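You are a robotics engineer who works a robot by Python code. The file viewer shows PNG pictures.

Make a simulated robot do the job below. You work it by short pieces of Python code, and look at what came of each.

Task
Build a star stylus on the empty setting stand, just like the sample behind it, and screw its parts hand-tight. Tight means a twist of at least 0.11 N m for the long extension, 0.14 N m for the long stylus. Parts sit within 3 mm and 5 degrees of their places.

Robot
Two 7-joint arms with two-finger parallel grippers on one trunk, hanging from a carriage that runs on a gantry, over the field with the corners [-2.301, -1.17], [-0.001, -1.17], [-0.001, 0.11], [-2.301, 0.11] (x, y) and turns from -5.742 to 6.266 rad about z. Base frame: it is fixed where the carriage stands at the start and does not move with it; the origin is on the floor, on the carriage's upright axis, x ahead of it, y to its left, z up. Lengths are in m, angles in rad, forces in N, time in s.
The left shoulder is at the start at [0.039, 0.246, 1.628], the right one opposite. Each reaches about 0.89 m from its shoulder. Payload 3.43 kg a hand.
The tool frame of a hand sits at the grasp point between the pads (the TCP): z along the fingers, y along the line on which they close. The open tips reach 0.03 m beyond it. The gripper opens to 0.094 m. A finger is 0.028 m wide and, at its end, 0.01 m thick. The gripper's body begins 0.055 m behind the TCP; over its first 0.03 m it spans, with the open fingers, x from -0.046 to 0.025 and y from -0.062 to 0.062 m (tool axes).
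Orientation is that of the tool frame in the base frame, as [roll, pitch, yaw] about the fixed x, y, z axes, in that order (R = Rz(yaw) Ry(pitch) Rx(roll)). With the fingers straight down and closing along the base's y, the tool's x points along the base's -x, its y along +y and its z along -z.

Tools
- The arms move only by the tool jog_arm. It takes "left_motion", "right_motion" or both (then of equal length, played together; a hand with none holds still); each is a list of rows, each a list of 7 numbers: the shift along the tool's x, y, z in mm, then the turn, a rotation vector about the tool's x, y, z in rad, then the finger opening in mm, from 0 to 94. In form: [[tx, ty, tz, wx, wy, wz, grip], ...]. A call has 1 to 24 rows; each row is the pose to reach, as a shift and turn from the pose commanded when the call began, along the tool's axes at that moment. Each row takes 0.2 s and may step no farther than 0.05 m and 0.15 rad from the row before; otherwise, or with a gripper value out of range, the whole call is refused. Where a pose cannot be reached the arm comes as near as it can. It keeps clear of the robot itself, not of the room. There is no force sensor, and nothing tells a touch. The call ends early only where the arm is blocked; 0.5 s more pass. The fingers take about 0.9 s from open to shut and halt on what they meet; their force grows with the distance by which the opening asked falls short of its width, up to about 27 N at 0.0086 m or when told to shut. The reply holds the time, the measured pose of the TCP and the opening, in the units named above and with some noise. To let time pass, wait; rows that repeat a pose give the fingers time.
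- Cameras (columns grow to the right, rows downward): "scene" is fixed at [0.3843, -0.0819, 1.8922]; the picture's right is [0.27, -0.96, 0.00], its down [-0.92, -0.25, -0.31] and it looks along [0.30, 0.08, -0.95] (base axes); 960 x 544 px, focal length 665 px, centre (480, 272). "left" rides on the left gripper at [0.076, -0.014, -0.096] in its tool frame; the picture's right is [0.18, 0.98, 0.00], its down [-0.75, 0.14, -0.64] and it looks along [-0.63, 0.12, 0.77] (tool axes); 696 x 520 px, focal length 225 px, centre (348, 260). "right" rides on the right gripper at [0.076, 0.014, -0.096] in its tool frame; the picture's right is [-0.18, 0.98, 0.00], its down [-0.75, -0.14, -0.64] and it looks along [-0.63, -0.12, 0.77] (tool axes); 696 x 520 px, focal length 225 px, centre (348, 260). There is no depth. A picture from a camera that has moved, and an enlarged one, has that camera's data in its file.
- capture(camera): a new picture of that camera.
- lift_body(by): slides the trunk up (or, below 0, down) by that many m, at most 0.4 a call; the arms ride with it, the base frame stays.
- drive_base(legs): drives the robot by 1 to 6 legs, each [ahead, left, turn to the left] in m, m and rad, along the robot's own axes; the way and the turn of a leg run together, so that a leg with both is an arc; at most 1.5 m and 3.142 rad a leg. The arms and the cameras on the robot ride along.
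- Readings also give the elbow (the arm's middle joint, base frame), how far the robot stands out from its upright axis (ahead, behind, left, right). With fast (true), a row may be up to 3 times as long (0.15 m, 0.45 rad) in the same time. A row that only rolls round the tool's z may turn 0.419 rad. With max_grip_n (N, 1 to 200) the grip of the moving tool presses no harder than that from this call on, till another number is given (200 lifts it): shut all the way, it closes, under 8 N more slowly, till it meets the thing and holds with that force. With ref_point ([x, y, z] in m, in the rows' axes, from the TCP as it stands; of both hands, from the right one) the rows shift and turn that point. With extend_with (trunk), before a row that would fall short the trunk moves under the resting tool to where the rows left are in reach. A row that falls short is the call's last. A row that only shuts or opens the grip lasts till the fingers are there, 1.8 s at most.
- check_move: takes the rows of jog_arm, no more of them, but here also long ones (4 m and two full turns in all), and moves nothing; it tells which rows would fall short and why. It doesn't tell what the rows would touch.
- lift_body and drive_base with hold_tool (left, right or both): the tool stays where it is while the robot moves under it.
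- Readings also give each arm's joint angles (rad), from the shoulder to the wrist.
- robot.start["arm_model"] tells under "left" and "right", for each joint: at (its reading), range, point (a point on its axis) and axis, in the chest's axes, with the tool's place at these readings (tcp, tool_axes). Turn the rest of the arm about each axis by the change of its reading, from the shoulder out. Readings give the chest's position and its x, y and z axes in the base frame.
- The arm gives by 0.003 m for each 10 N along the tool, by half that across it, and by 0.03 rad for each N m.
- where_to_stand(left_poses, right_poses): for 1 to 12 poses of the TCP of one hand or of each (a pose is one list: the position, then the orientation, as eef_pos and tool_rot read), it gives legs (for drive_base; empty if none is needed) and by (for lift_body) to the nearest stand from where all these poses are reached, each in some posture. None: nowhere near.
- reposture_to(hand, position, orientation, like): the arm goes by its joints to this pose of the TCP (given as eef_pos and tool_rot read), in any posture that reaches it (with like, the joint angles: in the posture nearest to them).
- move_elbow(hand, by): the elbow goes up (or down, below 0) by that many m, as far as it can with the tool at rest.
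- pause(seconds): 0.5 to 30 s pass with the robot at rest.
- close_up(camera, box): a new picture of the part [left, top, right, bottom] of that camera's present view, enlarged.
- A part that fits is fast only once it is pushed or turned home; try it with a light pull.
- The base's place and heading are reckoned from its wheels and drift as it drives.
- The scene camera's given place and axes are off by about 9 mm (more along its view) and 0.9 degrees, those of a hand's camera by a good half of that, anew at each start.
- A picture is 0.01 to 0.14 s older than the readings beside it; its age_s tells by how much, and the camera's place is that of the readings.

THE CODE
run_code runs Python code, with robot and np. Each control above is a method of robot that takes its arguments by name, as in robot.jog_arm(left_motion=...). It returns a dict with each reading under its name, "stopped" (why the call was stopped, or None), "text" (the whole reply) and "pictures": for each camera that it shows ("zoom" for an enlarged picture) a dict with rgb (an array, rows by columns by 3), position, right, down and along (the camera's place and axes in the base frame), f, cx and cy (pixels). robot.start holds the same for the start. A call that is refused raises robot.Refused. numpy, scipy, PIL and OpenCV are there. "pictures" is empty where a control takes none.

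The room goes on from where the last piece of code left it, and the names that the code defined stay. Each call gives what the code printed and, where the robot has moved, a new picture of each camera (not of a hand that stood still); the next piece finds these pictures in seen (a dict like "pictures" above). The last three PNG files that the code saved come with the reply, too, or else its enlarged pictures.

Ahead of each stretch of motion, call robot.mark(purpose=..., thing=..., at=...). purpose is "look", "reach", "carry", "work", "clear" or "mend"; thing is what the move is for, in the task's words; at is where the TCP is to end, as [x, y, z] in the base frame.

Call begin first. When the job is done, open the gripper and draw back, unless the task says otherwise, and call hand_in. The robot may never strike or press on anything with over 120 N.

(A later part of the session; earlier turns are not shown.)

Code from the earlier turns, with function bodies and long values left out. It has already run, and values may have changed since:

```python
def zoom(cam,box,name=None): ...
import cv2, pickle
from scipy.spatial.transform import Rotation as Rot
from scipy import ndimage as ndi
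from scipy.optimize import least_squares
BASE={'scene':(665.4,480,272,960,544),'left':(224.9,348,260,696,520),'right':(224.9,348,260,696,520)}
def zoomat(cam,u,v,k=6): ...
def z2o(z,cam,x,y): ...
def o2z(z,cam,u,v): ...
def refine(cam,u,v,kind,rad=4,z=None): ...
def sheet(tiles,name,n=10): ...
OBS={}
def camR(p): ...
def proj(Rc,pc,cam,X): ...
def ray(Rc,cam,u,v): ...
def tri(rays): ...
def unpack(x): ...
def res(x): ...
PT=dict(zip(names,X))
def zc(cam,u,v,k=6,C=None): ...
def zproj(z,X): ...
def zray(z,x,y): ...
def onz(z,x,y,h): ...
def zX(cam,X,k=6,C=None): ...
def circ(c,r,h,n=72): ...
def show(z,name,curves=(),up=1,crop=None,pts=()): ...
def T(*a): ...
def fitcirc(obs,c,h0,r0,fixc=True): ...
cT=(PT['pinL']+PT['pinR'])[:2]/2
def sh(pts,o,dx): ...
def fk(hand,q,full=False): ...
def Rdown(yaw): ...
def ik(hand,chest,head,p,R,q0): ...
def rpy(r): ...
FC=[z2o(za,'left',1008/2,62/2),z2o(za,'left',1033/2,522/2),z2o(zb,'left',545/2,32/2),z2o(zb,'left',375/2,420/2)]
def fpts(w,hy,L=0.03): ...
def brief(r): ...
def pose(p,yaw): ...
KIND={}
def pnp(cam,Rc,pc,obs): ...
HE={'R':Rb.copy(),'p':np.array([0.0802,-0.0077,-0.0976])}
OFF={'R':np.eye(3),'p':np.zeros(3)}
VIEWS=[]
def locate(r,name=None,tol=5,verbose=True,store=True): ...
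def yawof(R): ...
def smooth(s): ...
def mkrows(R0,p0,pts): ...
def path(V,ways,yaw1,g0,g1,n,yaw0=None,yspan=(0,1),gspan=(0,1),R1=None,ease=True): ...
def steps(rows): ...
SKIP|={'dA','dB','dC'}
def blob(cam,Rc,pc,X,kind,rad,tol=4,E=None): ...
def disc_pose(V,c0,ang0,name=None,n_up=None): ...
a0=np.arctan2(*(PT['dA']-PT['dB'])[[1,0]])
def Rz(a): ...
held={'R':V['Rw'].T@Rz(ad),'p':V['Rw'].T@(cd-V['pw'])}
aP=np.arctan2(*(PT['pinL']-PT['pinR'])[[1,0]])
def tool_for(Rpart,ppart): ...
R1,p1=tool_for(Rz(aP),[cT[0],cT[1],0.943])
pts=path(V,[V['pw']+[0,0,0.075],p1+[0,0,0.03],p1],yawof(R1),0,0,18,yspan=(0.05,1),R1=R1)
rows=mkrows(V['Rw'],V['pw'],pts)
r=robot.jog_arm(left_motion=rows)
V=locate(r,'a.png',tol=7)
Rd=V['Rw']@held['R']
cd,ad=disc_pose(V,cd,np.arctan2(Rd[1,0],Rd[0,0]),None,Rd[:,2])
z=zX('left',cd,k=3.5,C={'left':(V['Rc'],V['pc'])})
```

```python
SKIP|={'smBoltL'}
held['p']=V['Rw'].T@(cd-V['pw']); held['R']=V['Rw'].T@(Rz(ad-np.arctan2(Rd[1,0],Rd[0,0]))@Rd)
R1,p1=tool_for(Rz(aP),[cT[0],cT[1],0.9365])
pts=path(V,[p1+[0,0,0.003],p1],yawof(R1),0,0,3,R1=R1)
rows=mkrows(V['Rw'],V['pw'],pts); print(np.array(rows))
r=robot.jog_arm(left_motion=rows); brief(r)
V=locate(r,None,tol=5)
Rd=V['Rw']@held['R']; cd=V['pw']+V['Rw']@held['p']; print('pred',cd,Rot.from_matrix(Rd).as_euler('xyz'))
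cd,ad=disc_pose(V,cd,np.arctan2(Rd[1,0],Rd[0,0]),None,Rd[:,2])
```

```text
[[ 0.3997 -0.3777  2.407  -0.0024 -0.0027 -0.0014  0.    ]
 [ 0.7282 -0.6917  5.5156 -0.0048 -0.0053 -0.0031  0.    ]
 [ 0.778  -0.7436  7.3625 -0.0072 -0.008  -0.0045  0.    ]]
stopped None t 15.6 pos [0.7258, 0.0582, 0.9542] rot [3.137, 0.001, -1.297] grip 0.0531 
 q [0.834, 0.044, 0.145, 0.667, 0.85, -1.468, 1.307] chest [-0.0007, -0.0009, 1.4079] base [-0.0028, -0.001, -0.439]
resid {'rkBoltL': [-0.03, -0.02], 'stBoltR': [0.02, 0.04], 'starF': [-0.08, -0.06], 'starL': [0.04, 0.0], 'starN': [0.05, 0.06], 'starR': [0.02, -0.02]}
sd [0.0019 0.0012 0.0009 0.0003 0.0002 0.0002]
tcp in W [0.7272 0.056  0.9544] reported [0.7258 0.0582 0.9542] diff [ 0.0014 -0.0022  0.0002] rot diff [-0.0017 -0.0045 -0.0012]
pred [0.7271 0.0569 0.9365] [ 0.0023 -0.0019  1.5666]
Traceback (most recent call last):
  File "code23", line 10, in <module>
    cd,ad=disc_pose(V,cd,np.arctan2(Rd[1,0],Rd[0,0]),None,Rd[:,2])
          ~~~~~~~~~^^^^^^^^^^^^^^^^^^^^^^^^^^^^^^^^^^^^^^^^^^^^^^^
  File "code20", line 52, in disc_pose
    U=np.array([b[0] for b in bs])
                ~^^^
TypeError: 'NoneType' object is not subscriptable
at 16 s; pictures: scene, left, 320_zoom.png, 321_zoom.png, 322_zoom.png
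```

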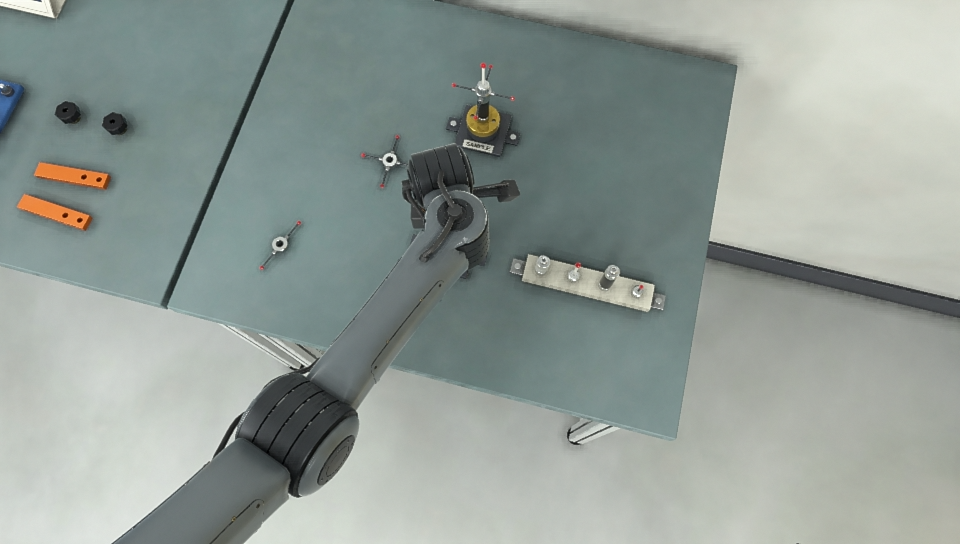

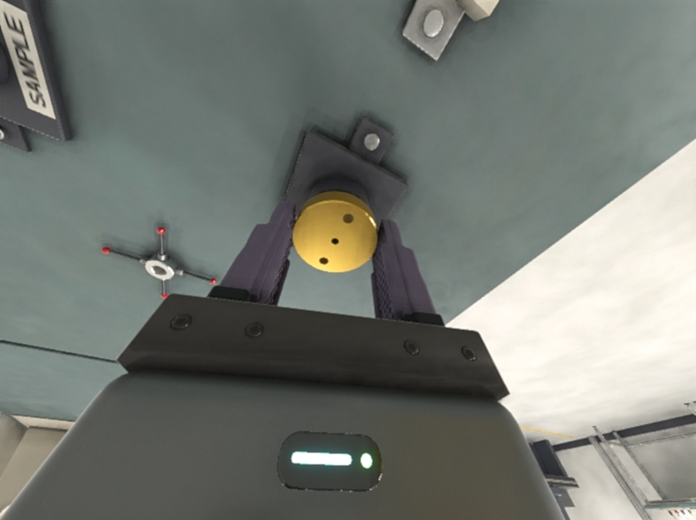

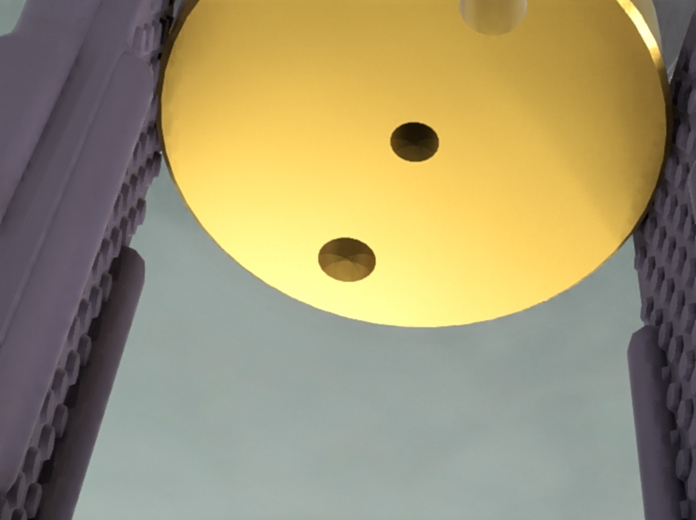

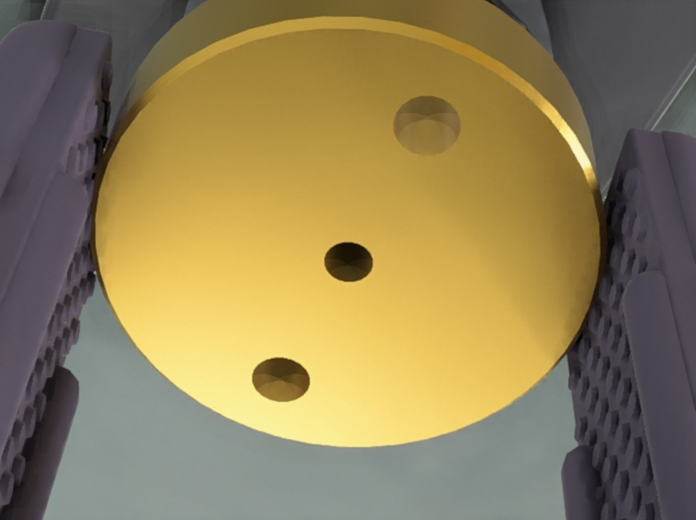

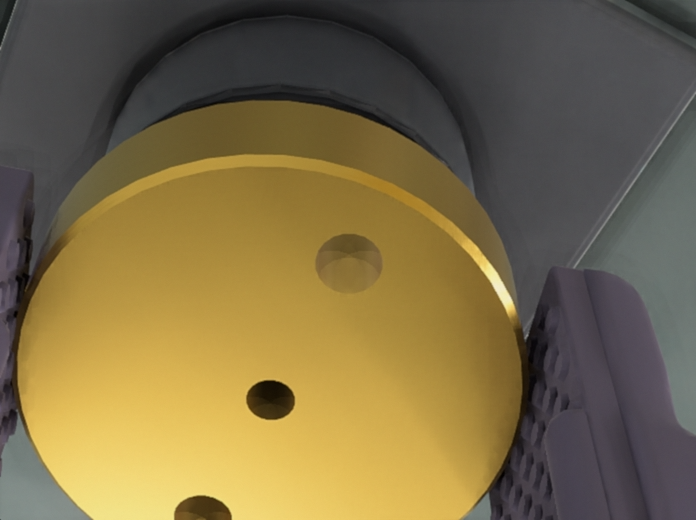

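```python
R1,p1=tool_for(Rz(aP),[cT[0]+0.0001,cT[1],0.9235])
Rm=Rot.from_rotvec(0.7*Rot.from_matrix(R1@V['Rw'].T).as_rotvec()).as_matrix()@V['Rw']
p1=np.array([cT[0]+0.0001,cT[1],0.9235])-Rm@held['p']
pts=[(np.r_[p1[:2],p1[2]+dz],Rm,0) for dz in (0.0122,0.0105,0.008,0.005,0.002,0)]
rows=mkrows(V['Rw'],V['pw'],pts); print(np.array(rows))
r=robot.jog_arm(left_motion=rows); brief(r)
V=locate(r,None,tol=5)
Rd=V['Rw']@held['R']; cd=V['pw']+V['Rw']@held['p']; print('pred',cd,Rot.from_matrix(Rd).as_euler('xyz'))
z=zX('left',cd,k=3.5,C={'left':(V['Rc'],V['pc'])}); show(z,'c.png',[circ(cT,0.027,0.9245),circ(cT,0.024,0.889),circ(PT['pinL'],0.0031,0.9252,24),circ(PT['pinR'],0.0031,0.9252,24),circ(cT,0.0025,0.9252,24)],up=2)
```

```text
[[-0.481   0.367   0.8442  0.0012  0.0017 -0.0015  0.    ]
 [-0.4842  0.3658  2.5442  0.0012  0.0017 -0.0015  0.    ]
 [-0.4887  0.364   5.0442  0.0012  0.0017 -0.0015  0.    ]
 [-0.4942  0.3618  8.0442  0.0012  0.0017 -0.0015  0.    ]
 [-0.4997  0.3596 11.0442  0.0012  0.0017 -0.0015  0.    ]
 [-0.5034  0.3582 13.0442  0.0012  0.0017 -0.0015  0.    ]]
stopped None t 17.1 pos [0.725, 0.0591, 0.9425] rot [3.137, 0.001, -1.295] grip 0.0531 
 q [0.838, 0.038, 0.178, 0.634, 0.817, -1.424, 1.328] chest [-0.0009, -0.0009, 1.408] base [-0.0028, -0.001, -0.439]
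resid {'rkBoltL': [-0.04, -0.02], 'stBoltR': [0.02, 0.06], 'starF': [-0.1, -0.09], 'starL': [0.04, 0.01], 'starN': [0.1, 0.06], 'starR': [0.01, -0.02]}
sd [0.0018 0.0011 0.0009 0.0003 0.0002 0.0002]
tcp in W [0.7271 0.0565 0.9434] reported [0.725  0.0591 0.9425] diff [ 0.0021 -0.0026  0.0009] rot diff [-0.0028 -0.0054 -0.0018]
pred [0.727  0.0573 0.9256] [ 0.0014 -0.0008  1.568 ]
at 17 s; pictures: scene, left, c.png
```

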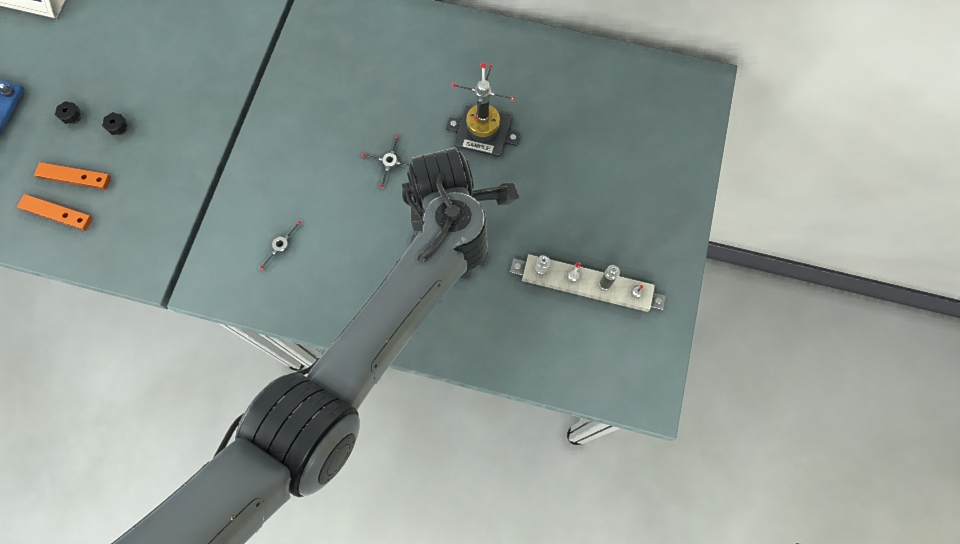

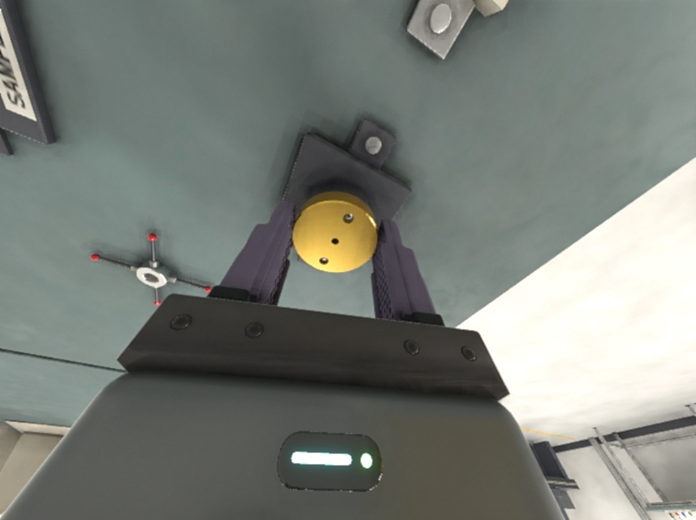

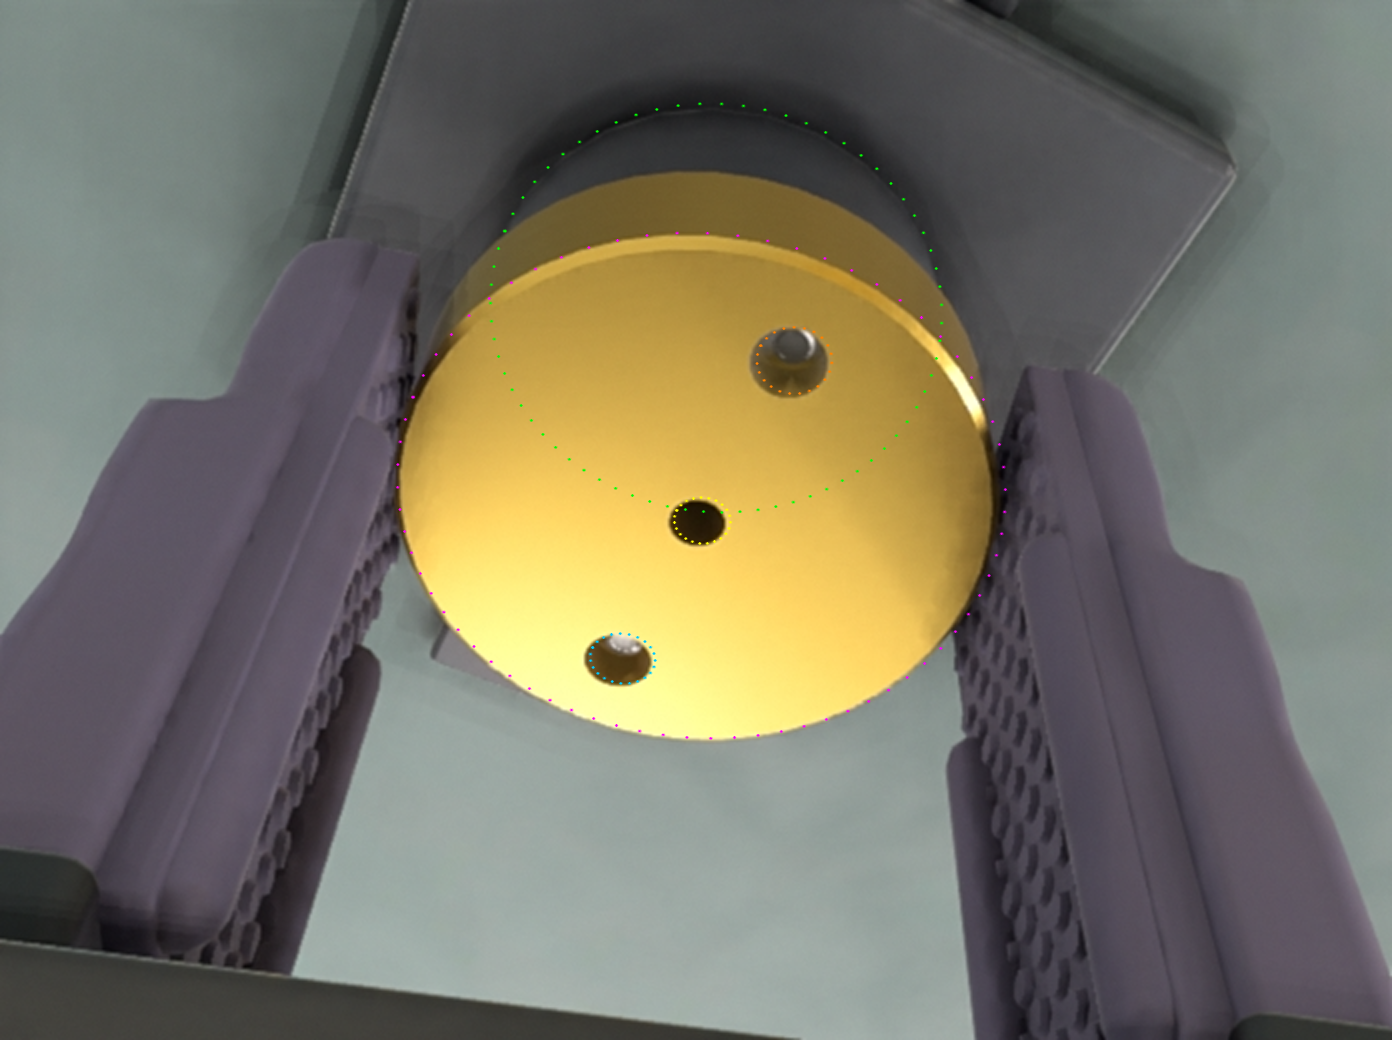

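```python
OFF['p']=np.array([0.002,-0.0032,0.001])
y=yawof(V['Rw']); p0=V['pw']
robot.mark(purpose='clear',thing='gold disc on the setting stand',at=list(map(float,p0+[0,0,0.085]-OFF['p'])))
pts=[(p0,V['Rw'],72)]+[(p0+[0,0,dz],V['Rw'],g) for dz,g in ((0.008,72),(0.025,72),(0.047,68),(0.067,60),(0.081,54),(0.087,50))]
r=robot.jog_arm(left_motion=mkrows(V['Rw'],V['pw'],pts)); brief(r)
PT['dC2']=np.array([cT[0],cT[1],0.9252]); KIND['dC2']=('dark',0.0025); SKIP|={'dC2','pinL','pinR'}; SKIP-={'smBoltL'}
V=locate(r,None,tol=5)
cd,ad=disc_pose(V,PT['dC2'],aP)
robot.mark(purpose='reach',thing='long extension',at=[0.724,-0.1895,0.964])
r=robot.drive_base(legs=[[0,0,-0.40]]); brief(r)
V=locate(r,'a.png',tol=6)
```

```text
stopped None t 19.6 pos [0.7259, 0.0579, 1.0268] rot [-3.142, -0.003, -1.29] grip 0.0498 
 q [0.836, 0.131, -0.106, 0.838, 1.056, -1.765, 1.216] chest [-0.0006, -0.0009, 1.4079] base [-0.0028, -0.001, -0.439]
resid {'rkBoltL': [-0.02, -0.03], 'smBoltL': [0.01, -0.07], 'stBoltL': [-0.01, -0.05], 'stBoltR': [-0.02, 0.07], 'starF': [-0.06, -0.02], 'starL': [0.07, 0.01], 'starN': [0.04, 0.06], 'starR': [0.02, 0.05]}
sd [0.0014 0.0011 0.0008 0.0003 0.0004 0.0003]
tcp in W [0.7272 0.0561 1.0281] reported [0.7259 0.0579 1.0268] diff [ 0.0013 -0.0018  0.0013] rot diff [-0.002  -0.0048 -0.0032]
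disc [0.7268 0.0572 0.9259] 1.5702713662732057 res [-0.0163 -0.0056  0.031   0.011  -0.0147 -0.0053]
stopped None t 21.4 pos [0.6928, -0.2252, 1.028] rot [-3.14, -0.004, -1.687] grip 0.0498 
 q [0.836, 0.131, -0.106, 0.838, 1.054, -1.765, 1.216] chest [-0.0008, -0.0011, 1.4079] base [-0.0015, -0.0032, -0.836]
resid {'longBall': [-0.0, -0.0], 'rkBoltR': [-0.0, -0.0], 'shortBall': [0.0, 0.0]}
sd [0.0026 0.0048 0.0016 0.0011 0.0006 0.0004]
tcp in W [ 0.6937 -0.2273  1.028 ] reported [ 0.6928 -0.2252  1.028 ] diff [ 0.0009 -0.0021  0.    ] rot diff [-0.0025  0.0003  0.0002]
at 21 s; pictures: scene, right, left, a.png
```

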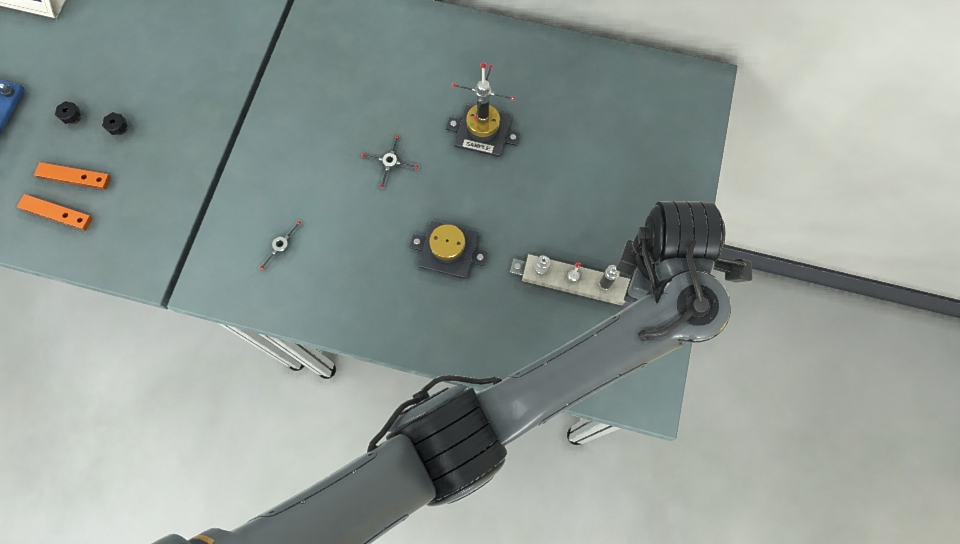

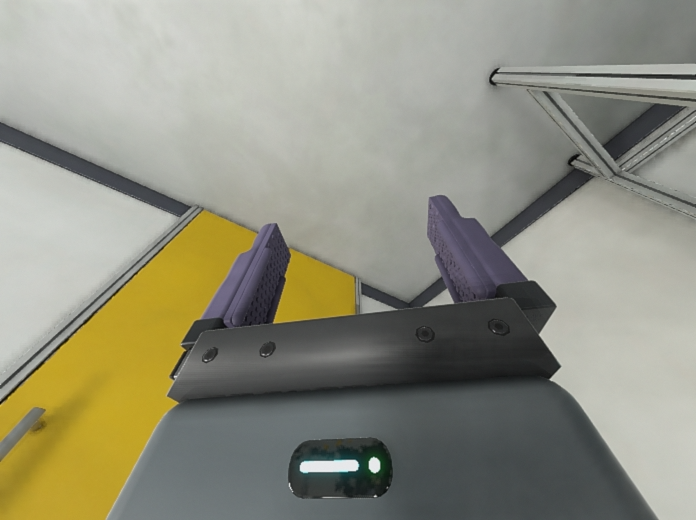

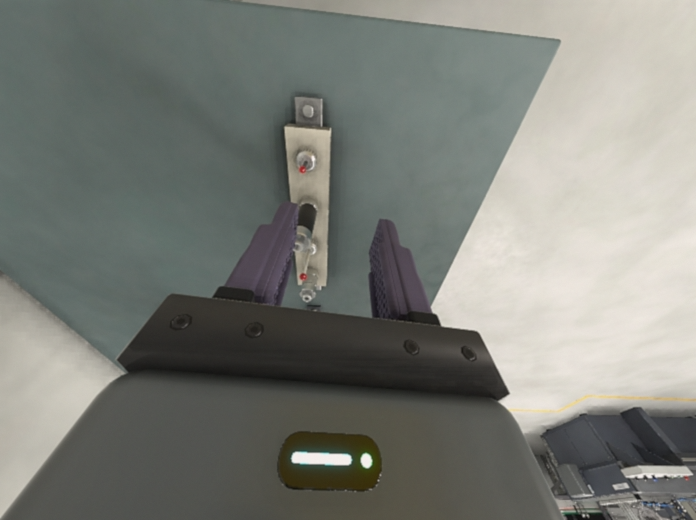

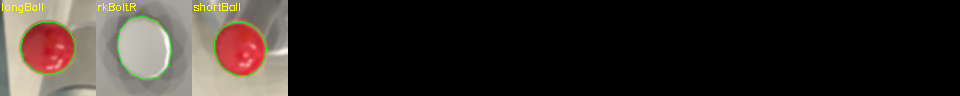

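```python
def calib(views):
    nv=len(views); ns=[n for n in PT if sum(n in v['obs'] for v in views)+(n in OBS['scene'])+(n in OBS['right'])>=2]
    Rh0=HE['R'].copy(); X0=np.array([PT[n] for n in ns])
    def un(x):
        Rh=Rh0@Rot.from_rotvec(x[:3]).as_matrix(); ph=HE['p']+x[3:6]; Ro=Rot.from_rotvec(x[6:9]).as_matrix(); po=x[9:12]
        cs=[(v['Rc']@Rot.from_rotvec(x[12+6*i:15+6*i]).as_matrix(),v['pc']+x[15+6*i:18+6*i]) for i,v in enumerate(views)]
        return Rh,ph,Ro,po,cs
    def f(x):
        Rh,ph,Ro,po,cs=un(x); r=[]
        for v,(Rc,pc) in zip(views,cs):
            k=[n for n in v['obs'] if n in PT]
            r+=list(((proj(Rc,pc,'left',np.array([PT[n] for n in k]))-np.array([v['obs'][n] for n in k]))/0.1).ravel())
            Rw=Rc@Rh.T; pw=pc-Rw@ph
            r+=list(Rot.from_matrix(Rw@(Ro@v['Rt']).T).as_rotvec()/0.0015)+list((pw-(Ro@(v['pt']-[0.72,0,0.95])+[0.72,0,0.95]+po))/0.0009)
        r+=list(((proj(Rh,ph,'left',fpts(0.014,0.048))-FC)/0.3).ravel()); r+=list(x[6:9]/0.004)
        return np.array(r)
    s=least_squares(f,np.zeros(12+6*nv),x_scale=1e-3,loss='soft_l1')
    sd=np.sqrt(np.diag(np.linalg.inv(s.jac.T@s.jac)))
    Rh,ph,Ro,po,cs=un(s.x); print('dHE',s.x[:6],'sd',sd[:6],'\nOFF',s.x[6:12],'sd',sd[6:12])
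    for v,(Rc,pc) in zip(views,cs):
        Rw=Rc@Rh.T; pw=pc-Rw@ph
        print(' rot',Rot.from_matrix(Rw@(Ro@v['Rt']).T).as_rotvec(),'pos',pw-(Ro@(v['pt']-[0.72,0,0.95])+[0.72,0,0.95]+po),'tilt',Rot.from_matrix(Rw@Rdown(yawof(Rw)).T).as_rotvec()[:2])
    return Rh,ph,Ro,po,cs
Rh,ph,Ro,po,cs=calib(VIEWS)
```

```text
dHE [ 0.0052 -0.0005 -0.0008 -0.0006  0.0003 -0.0005] sd [0.0008 0.0014 0.0016 0.0002 0.0002 0.0003] 
OFF [ 0.0021 -0.0013 -0.0021  0.0017 -0.0026  0.0008] sd [0.0007 0.0008 0.002  0.0004 0.0004 0.0005]
 rot [-0.0001 -0.0025  0.0015] pos [ 0.0003 -0.0004  0.0006] tilt [ 0.0025 -0.0018]
 rot [-0.      0.0006 -0.0001] pos [-0.0002  0.0006 -0.001 ] tilt [ 0.0004 -0.0032]
 rot [-0.0002  0.0007 -0.0005] pos [-0.0002 -0.      0.0002] tilt [ 0.0002 -0.0031]
 rot [ 0.0007 -0.0001  0.0001] pos [ 0.0004 -0.0019  0.0004] tilt [-0.     -0.0014]
 rot [-0.0009  0.0005 -0.0007] pos [ 0.0005 -0.0015  0.0002] tilt [-0.0051 -0.0083]
 rot [ 0.0004 -0.      0.0006] pos [-0.0003  0.0004 -0.0008] tilt [0.0022 0.0034]
 rot [-0.0002 -0.0004  0.    ] pos [ 0.0004 -0.0001  0.    ] tilt [0.0016 0.003 ]
 rot [ 0.0002 -0.0002 -0.0013] pos [-0.0003  0.0009  0.0003] tilt [-0.0007 -0.0019]
 rot [0.0003 0.0002 0.0005] pos [-0.0004  0.0006 -0.0004] tilt [-0.0018 -0.0022]
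at 21 s; pictures: none, as the robot has not moved
```

```python
HE['R'],HE['p']=Rh,ph
OFF['R']=Ro; OFF['p']=np.array([0.72,0,0.95])+po-Ro@np.array([0.72,0,0.95])
def toRep(p): return list(map(float,OFF['R'].T@(np.array(p)-OFF['p'])))
def locate(r,name=None,tol=5,verbose=True,store=True,extra=None):
    Rt=rpy(r['left_tool_rot']); pt=np.array(r['left_eef_pos'])
    Rp=OFF['R']@Rt; pp=OFF['R']@pt+OFF['p']; Rw,pw=Rp,pp
    for it in range(2):
        Rc,pc=Rw@HE['R'],pw+Rw@HE['p']
        obs={};tiles=[]
        for n in PT:
            if n in SKIP: continue
            b=blob('left',Rc,pc,PT[n],*KIND[n],tol=tol if it==0 else 1.5)
            if b is not None:
                obs[n]=b[0]; cv2.putText(b[2],n,(1,10),0,0.35,(255,255,0),1); tiles.append(b[2])
        ns=list(obs); X=np.array([PT[n] for n in ns]).reshape(-1,3); U=np.array([obs[n] for n in ns]).reshape(-1,2)
        def un(x): R=Rot.from_rotvec(x[:3]).as_matrix()@Rp; return R,pp+x[3:]
        def f(x):
            R,p=un(x); return np.r_[((proj(R@HE['R'],p+R@HE['p'],'left',X)-U)/0.1).ravel(),x[:3]/0.0012,x[3:]/0.0012]
        s=least_squares(f,np.zeros(6),x_scale=1e-3,loss='soft_l1'); Rw,pw=un(s.x)
    sd=np.sqrt(np.diag(np.linalg.inv(s.jac.T@s.jac+1e-6*np.eye(6))))
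    Rc,pc=Rw@HE['R'],pw+Rw@HE['p']
    if name and tiles: sheet(tiles,name)
    if verbose:
        print('resid',dict(zip(ns,np.round(s.fun[:-6].reshape(-1,2)*0.1,2).tolist()))); 
        print('tcp in W',pw,'yaw',round(yawof(Rw),4),'tilt',Rot.from_matrix(Rw@Rdown(yawof(Rw)).T).as_rotvec()[:2],'vs reading',s.x,'sd',sd)
    V={'Rc':Rc,'pc':pc,'Rt':Rt,'pt':pt,'obs':obs,'sd':sd,'Rw':Rw,'pw':pw,'r':{k:v for k,v in r.items() if k!='pictures'}}
    if store: VIEWS.append(V)
    return V
V=locate(r,store=False)
cE=np.array([0.7260,-0.1926])
G=np.r_[cE,0.965]
pts=path(V,[G+[0,0,0.07],G+[0,0,0.04],G],1.5,50,38,8,gspan=(0.6,1))
rows=mkrows(V['Rw'],V['pw'],pts); print(steps(rows),np.array([p[0] for p in pts])); print(robot.check_move(left_motion=rows)['text'])
r=robot.jog_arm(left_motion=rows); brief(r)
V=locate(r,'a.png')
def extcurves(b,up=np.array([0,0,1.])):
    Rl=Rot.align_vectors([up],[[0,0,1.]])[0].as_matrix()
    return [circ([0,0],rr,h)@Rl.T+b for rr,h in ((0.0095,0),(0.01,0.011),(0.01,0.059),(0.01,0.0695),(0.006,0.0762),(0.0025,0.077))]
def CV(V): return {'left':(V['Rc'],V['pc'])}
z=zX('left',np.r_[cE,0.945],k=3.5,C=CV(V)); show(z,'c.png',extcurves(np.r_[cE,0.897]),up=2)
```

```text
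resid {'longBall': [0.03, 0.0], 'rkBoltR': [0.01, 0.02], 'shortBall': [-0.03, -0.02]}
tcp in W [ 0.6935 -0.2272  1.0279] yaw 1.4529 tilt [-0.0019 -0.0024] vs reading [ 0.0002  0.      0.0004 -0.0004  0.0006 -0.0004] sd [0.0011 0.0011 0.0009 0.0001 0.0001 0.0002]
(np.float64(14.4), 0.006) [[ 0.7004 -0.22    1.0289]
 [ 0.709  -0.2108  1.028 ]
 [ 0.7167 -0.2026  1.0233]
 [ 0.7219 -0.1969  1.0141]
 [ 0.7247 -0.194   1.0013]
 [ 0.7258 -0.1929  0.9869]
 [ 0.726  -0.1926  0.9739]
 [ 0.726  -0.1926  0.965 ]]
every row is in reach
stopped None t 23.6 pos [0.7252, -0.1907, 0.9629] rot [3.139, 0.0, -1.636] grip 0.0383 
 q [0.862, 0.106, 0.192, 0.639, 0.862, -1.47, 1.272] chest [-0.0006, -0.001, 1.4079] base [-0.0015, -0.0032, -0.836]
resid {'longBall': [0.04, -0.04], 'rkBoltR': [0.01, -0.06], 'shortBall': [-0.03, 0.12], 'smF': [-0.01, -0.0]}
tcp in W [ 0.7262 -0.1928  0.9653] yaw 1.5034 tilt [0.0012 0.0009] vs reading [-0.001  -0.0004 -0.0002 -0.0003  0.0005  0.002 ] sd [0.0009 0.0009 0.0004 0.     0.0001 0.0001]
at 24 s; pictures: scene, left, a.png, c.png
```

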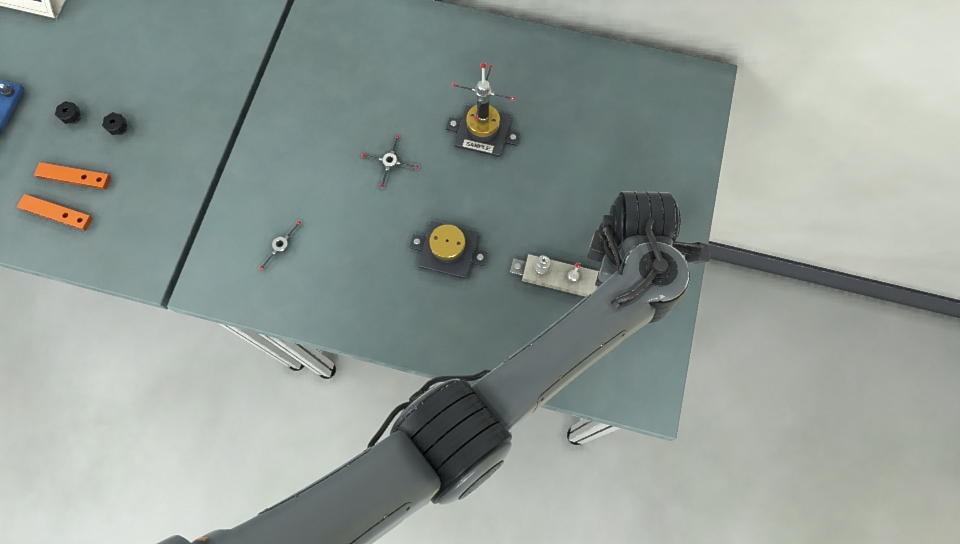

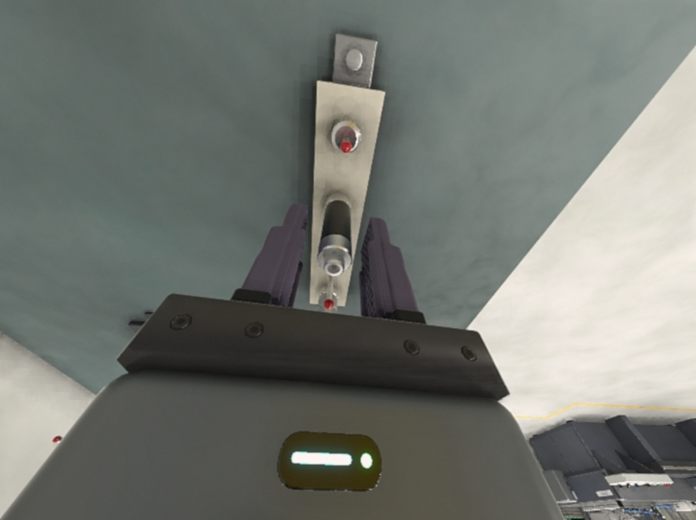

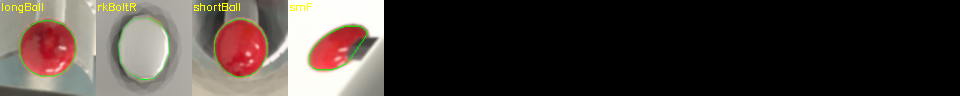

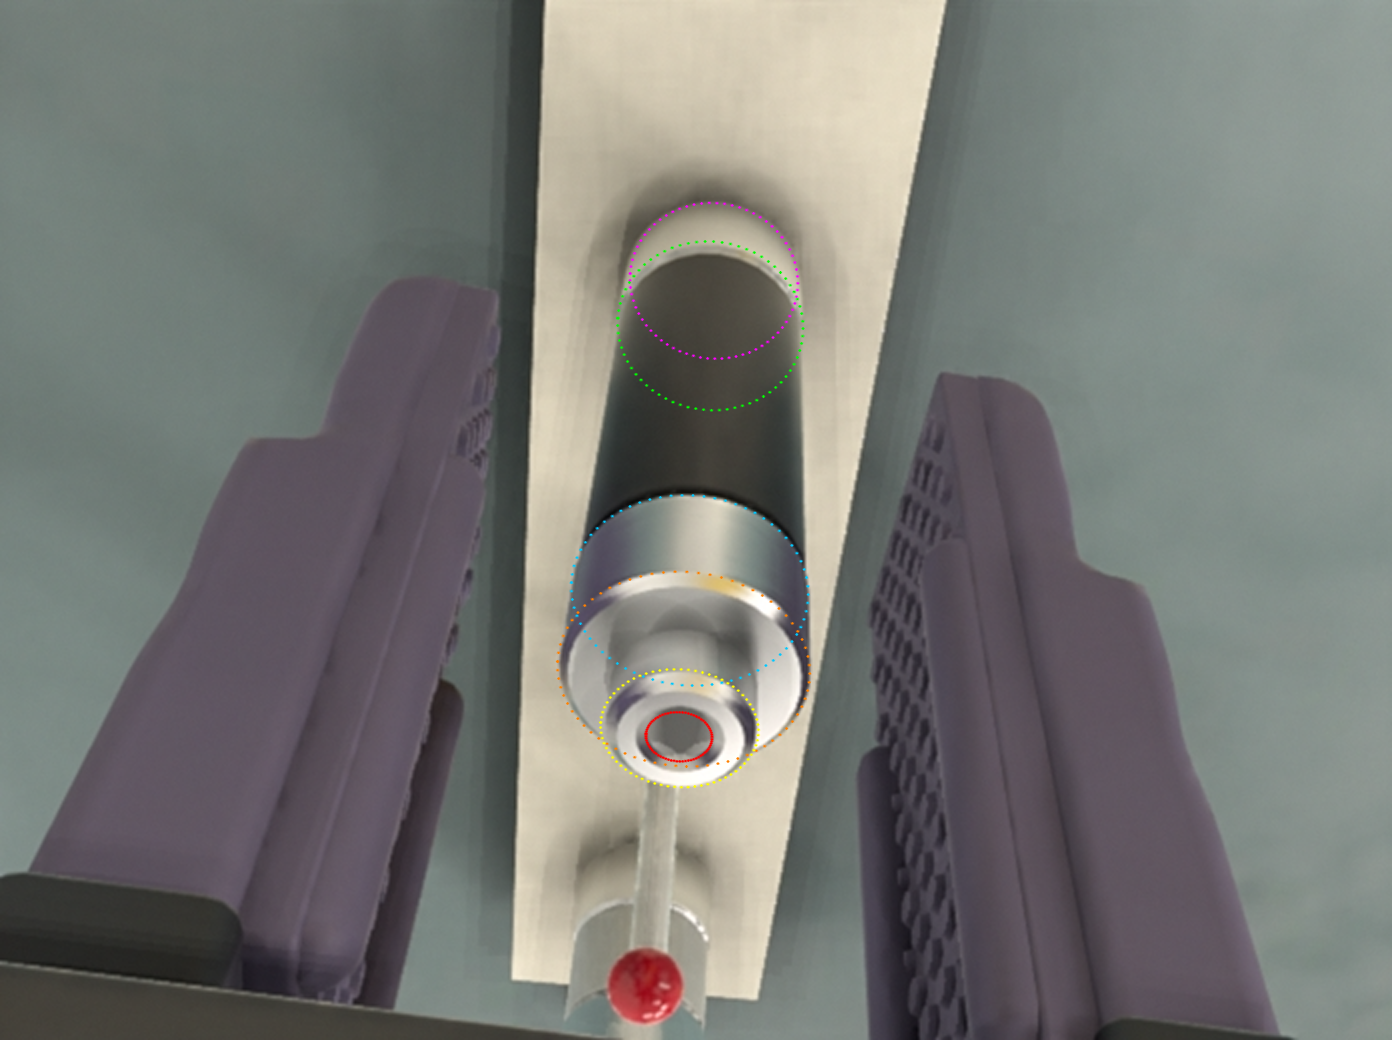

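```python
zref=z; Vref=V
heldE={'p':V['Rw'].T@(np.r_[cE,0.897]-V['pw']),'up':V['Rw'].T@np.array([0,0,1.])}; print(heldE)
p0=V['pw']
robot.mark(purpose='reach',thing='long extension',at=toRep(p0))
r=robot.jog_arm(left_motion=[[0,0,0,0,0,0,0]],max_grip_n=20); brief(r)
V=locate(r)
z=zX('left',np.r_[cE,0.945],k=3.5,C=CV(V)); show(z,'b.png',extcurves(np.r_[cE,0.897]),up=2)
robot.mark(purpose='carry',thing='long extension to the disc on the setting stand',at=toRep([cT[0],cT[1],0.995]))
r=robot.jog_arm(left_motion=mkrows(V['Rw'],V['pw'],[(V['pw']+[0,0,dz],V['Rw'],0) for dz in (0.004,0.012,0.022,0.03)])); brief(r)
V=locate(r)
b=V['pw']+V['Rw']@heldE['p']
z=zX('left',b+[0,0,0.04],k=3.5,C=CV(V)); show(z,'c.png',extcurves(b,V['Rw']@heldE['up']),up=2)
```

```text
{'p': array([-0.0001,  0.0002,  0.0683]), 'up': array([-0.0012,  0.001 , -1.    ])}
stopped None t 25.2 pos [0.7255, -0.1907, 0.9642] rot [3.139, 0.0, -1.636] grip 0.0196 
 q [0.862, 0.106, 0.19, 0.642, 0.866, -1.473, 1.271] chest [-0.0006, -0.001, 1.4079] base [-0.0015, -0.0032, -0.836]
resid {'longBall': [0.06, -0.03], 'rkBoltR': [0.0, -0.05], 'shortBall': [-0.04, 0.1], 'smF': [-0.01, -0.0]}
tcp in W [ 0.7261 -0.1928  0.9659] yaw 1.5038 tilt [0.0011 0.0009] vs reading [-0.0011 -0.0004  0.0003 -0.0008  0.0006  0.0013] sd [0.0009 0.0009 0.0004 0.     0.0001 0.0001]
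stopped None t 26.5 pos [0.724, -0.1904, 0.9937] rot [3.141, 0.0, -1.634] grip 0.0196 
 q [0.859, 0.131, 0.094, 0.714, 0.96, -1.588, 1.218] chest [-0.0007, -0.001, 1.4079] base [-0.0015, -0.0032, -0.836]
resid {'rkBoltR': [0.03, -0.04], 'shortBall': [-0.03, 0.06], 'smF': [-0.01, -0.02]}
tcp in W [ 0.7259 -0.1926  0.9956] yaw 1.5039 tilt [0.0002 0.0004] vs reading [-0.0019  0.001  -0.0016  0.0007  0.0005  0.0015] sd [0.0011 0.0015 0.0005 0.0001 0.0001 0.0003]
at 26 s; pictures: scene, left, b.png, c.png
```

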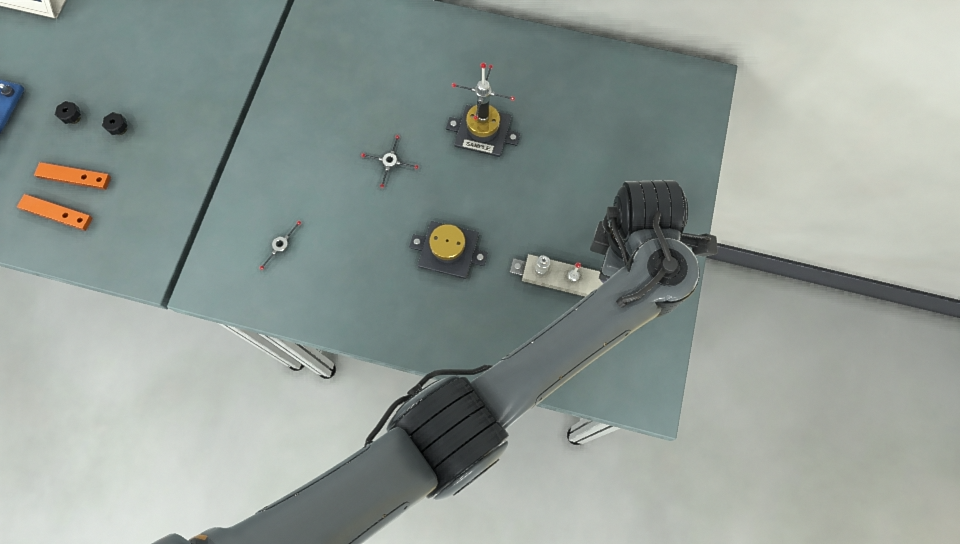

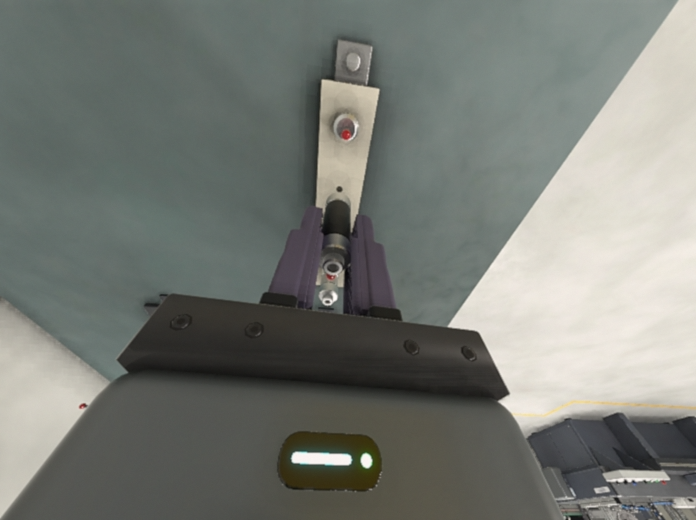

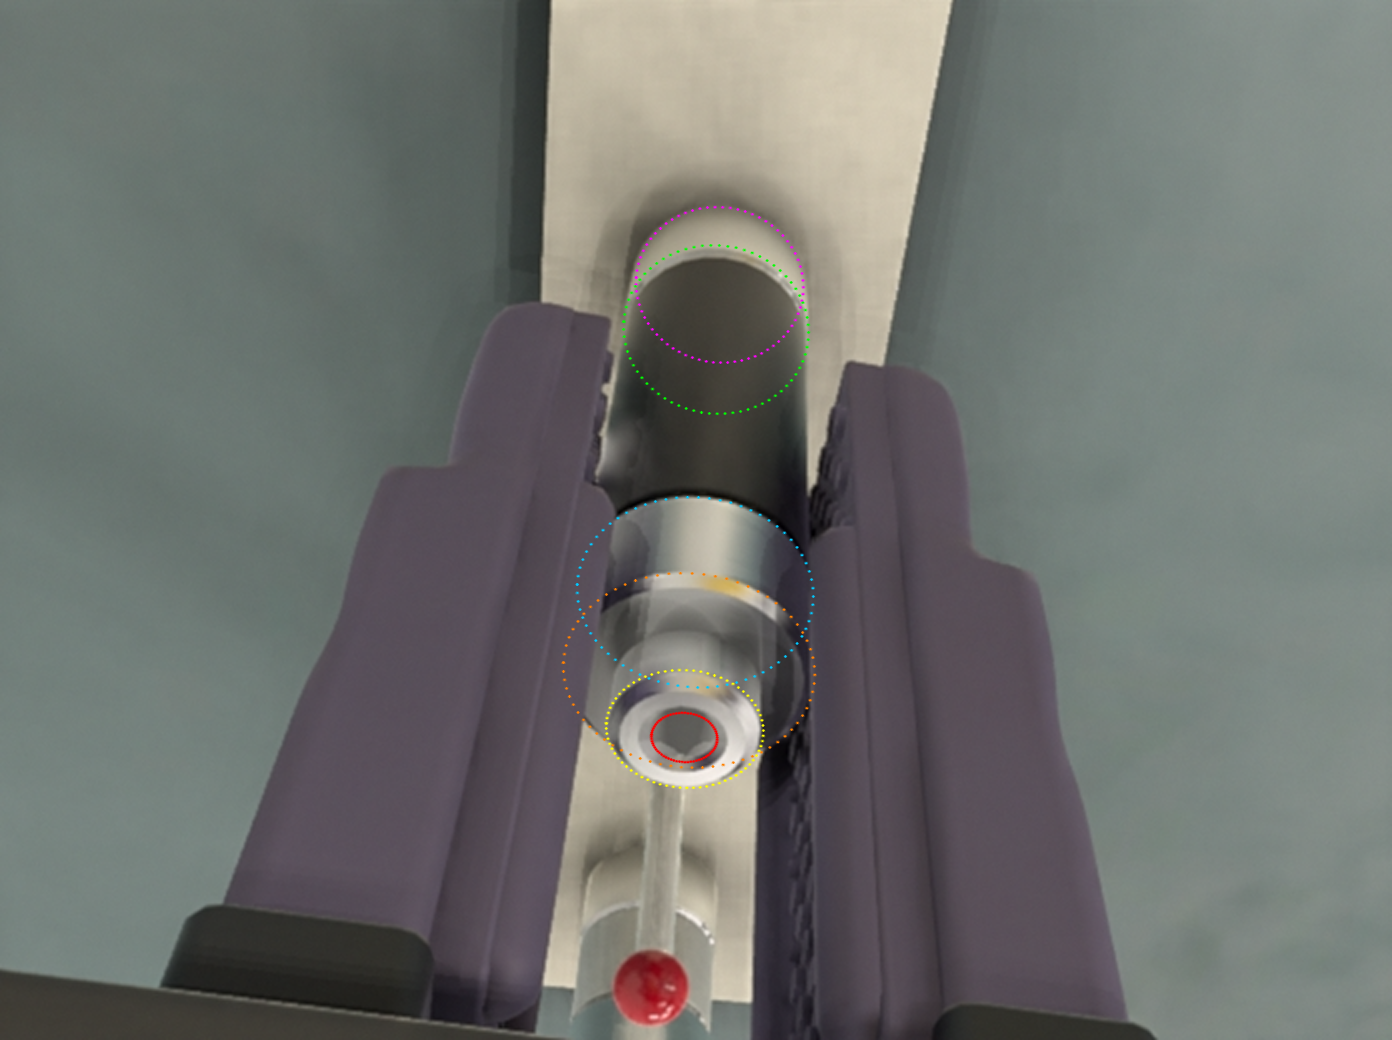

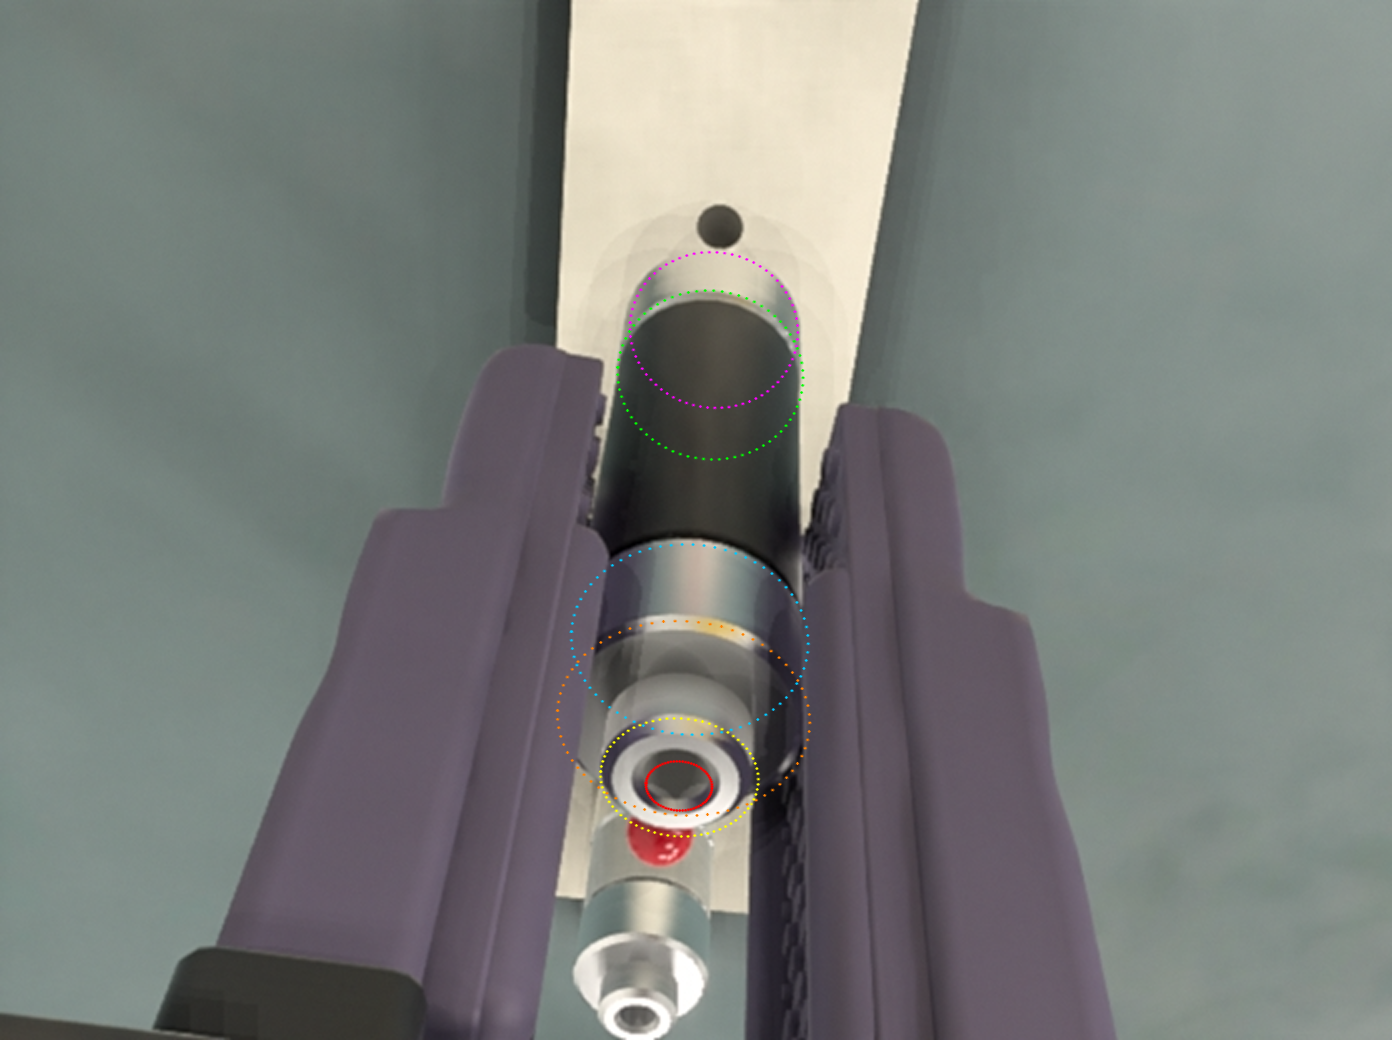

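```python
Vc=VIEWS[-2]; heldE={'p':Vc['Rw'].T@(np.r_[cE,0.897]-Vc['pw']),'up':np.array([-0.0008,0.0005,-1.])}; print(heldE)
cT=np.array([0.7266,0.0572]); ZD=0.9253
y1=2.95; R1=Rdown(y1); p1=np.r_[cT,ZD+0.021]-R1@heldE['p']
p0=V['pw']
pts=path(V,[p0+[-0.04,0,0.085],p1+[-0.04,-0.03,0.055],p1],y1,0,0,14,R1=R1)
rows=mkrows(V['Rw'],V['pw'],pts); print(steps(rows),np.array([p[0]-[0,0,0.069] for p in pts])); print(robot.check_move(left_motion=rows)['text'])
```

```text
{'p': array([-0.0001,  0.    ,  0.0689]), 'up': array([-0.0008,  0.0005, -1.    ])}
(np.float64(32.6), 0.113) [[ 0.7216 -0.1917  0.9357]
 [ 0.7161 -0.1875  0.9473]
 [ 0.7101 -0.178   0.9597]
 [ 0.7046 -0.1619  0.9711]
 [ 0.7001 -0.1392  0.9803]
 [ 0.6972 -0.1108  0.9864]
 [ 0.6963 -0.079   0.9889]
 [ 0.6974 -0.0464  0.9878]
 [ 0.7005 -0.0158  0.9835]
 [ 0.7051  0.0104  0.9767]
 [ 0.7108  0.0307  0.9685]
 [ 0.7168  0.0447  0.96  ]
 [ 0.7224  0.0531  0.9522]
 [ 0.7267  0.0572  0.9462]]
every row is in reach
at 26 s; pictures: scene
```

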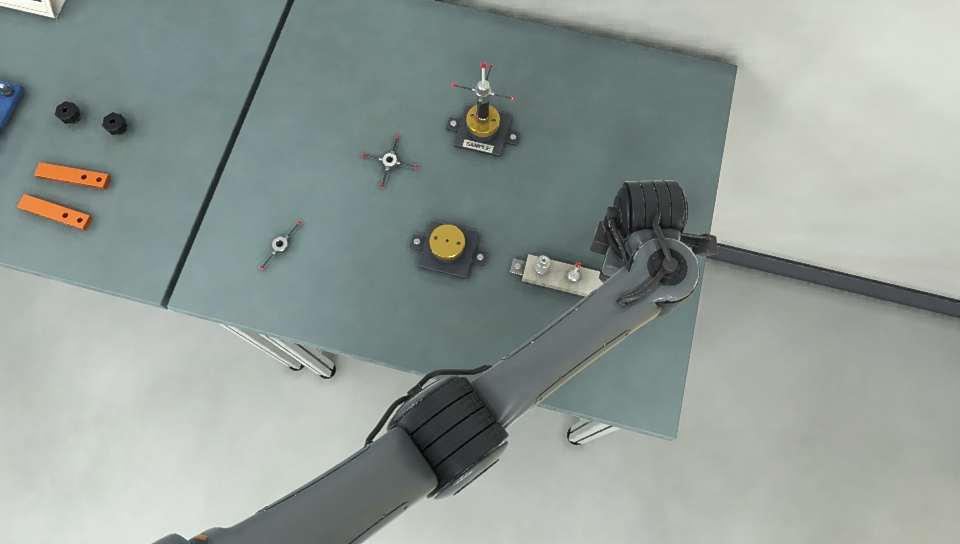

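```python
r=robot.jog_arm(left_motion=rows); brief(r)
V=locate(r,'a.png')
b=V['pw']+V['Rw']@heldE['p']; print('base',b,'up',V['Rw']@heldE['up'])
z=zX('left',b+[0,0,0.025],k=3.5,C=CV(V)); show(z,'c.png',extcurves(b,V['Rw']@heldE['up'])+[np.vstack([circ(cT,0.027,ZD-0.0007),circ(cT,0.0025,ZD,16),circ(PT['pinL'],0.0033,ZD,16),circ(PT['pinR'],0.0033,ZD,16)])],up=2)
```

```text
stopped None t 29.6 pos [0.7261, 0.0594, 1.0137] rot [3.138, 0.003, -0.188] grip 0.0196 
 q [0.318, 0.347, 0.482, 1.445, 0.435, -1.923, 2.805] chest [-0.0007, -0.0009, 1.4077] base [-0.0015, -0.0032, -0.836]
resid {'longBall': [-0.03, 0.08], 'rkBoltL': [-0.05, -0.05], 'shortBall': [0.05, -0.03], 'stBoltL': [0.1, -0.02], 'stBoltR': [-0.06, 0.01], 'starN': [0.06, -0.0], 'twoA': [-0.01, 0.03], 'twoB': [-0.09, -0.03]}
tcp in W [0.7278 0.0568 1.0142] yaw 2.9491 tilt [-0.0024  0.0028] vs reading [-0.0015  0.0005 -0.0024 -0.      0.0001 -0.0004] sd [0.0003 0.0009 0.0002 0.0001 0.0001 0.    ]
base [0.7276 0.0566 0.9453] up [0.002 0.002 1.   ]
at 30 s; pictures: scene, left, a.png, c.png
```

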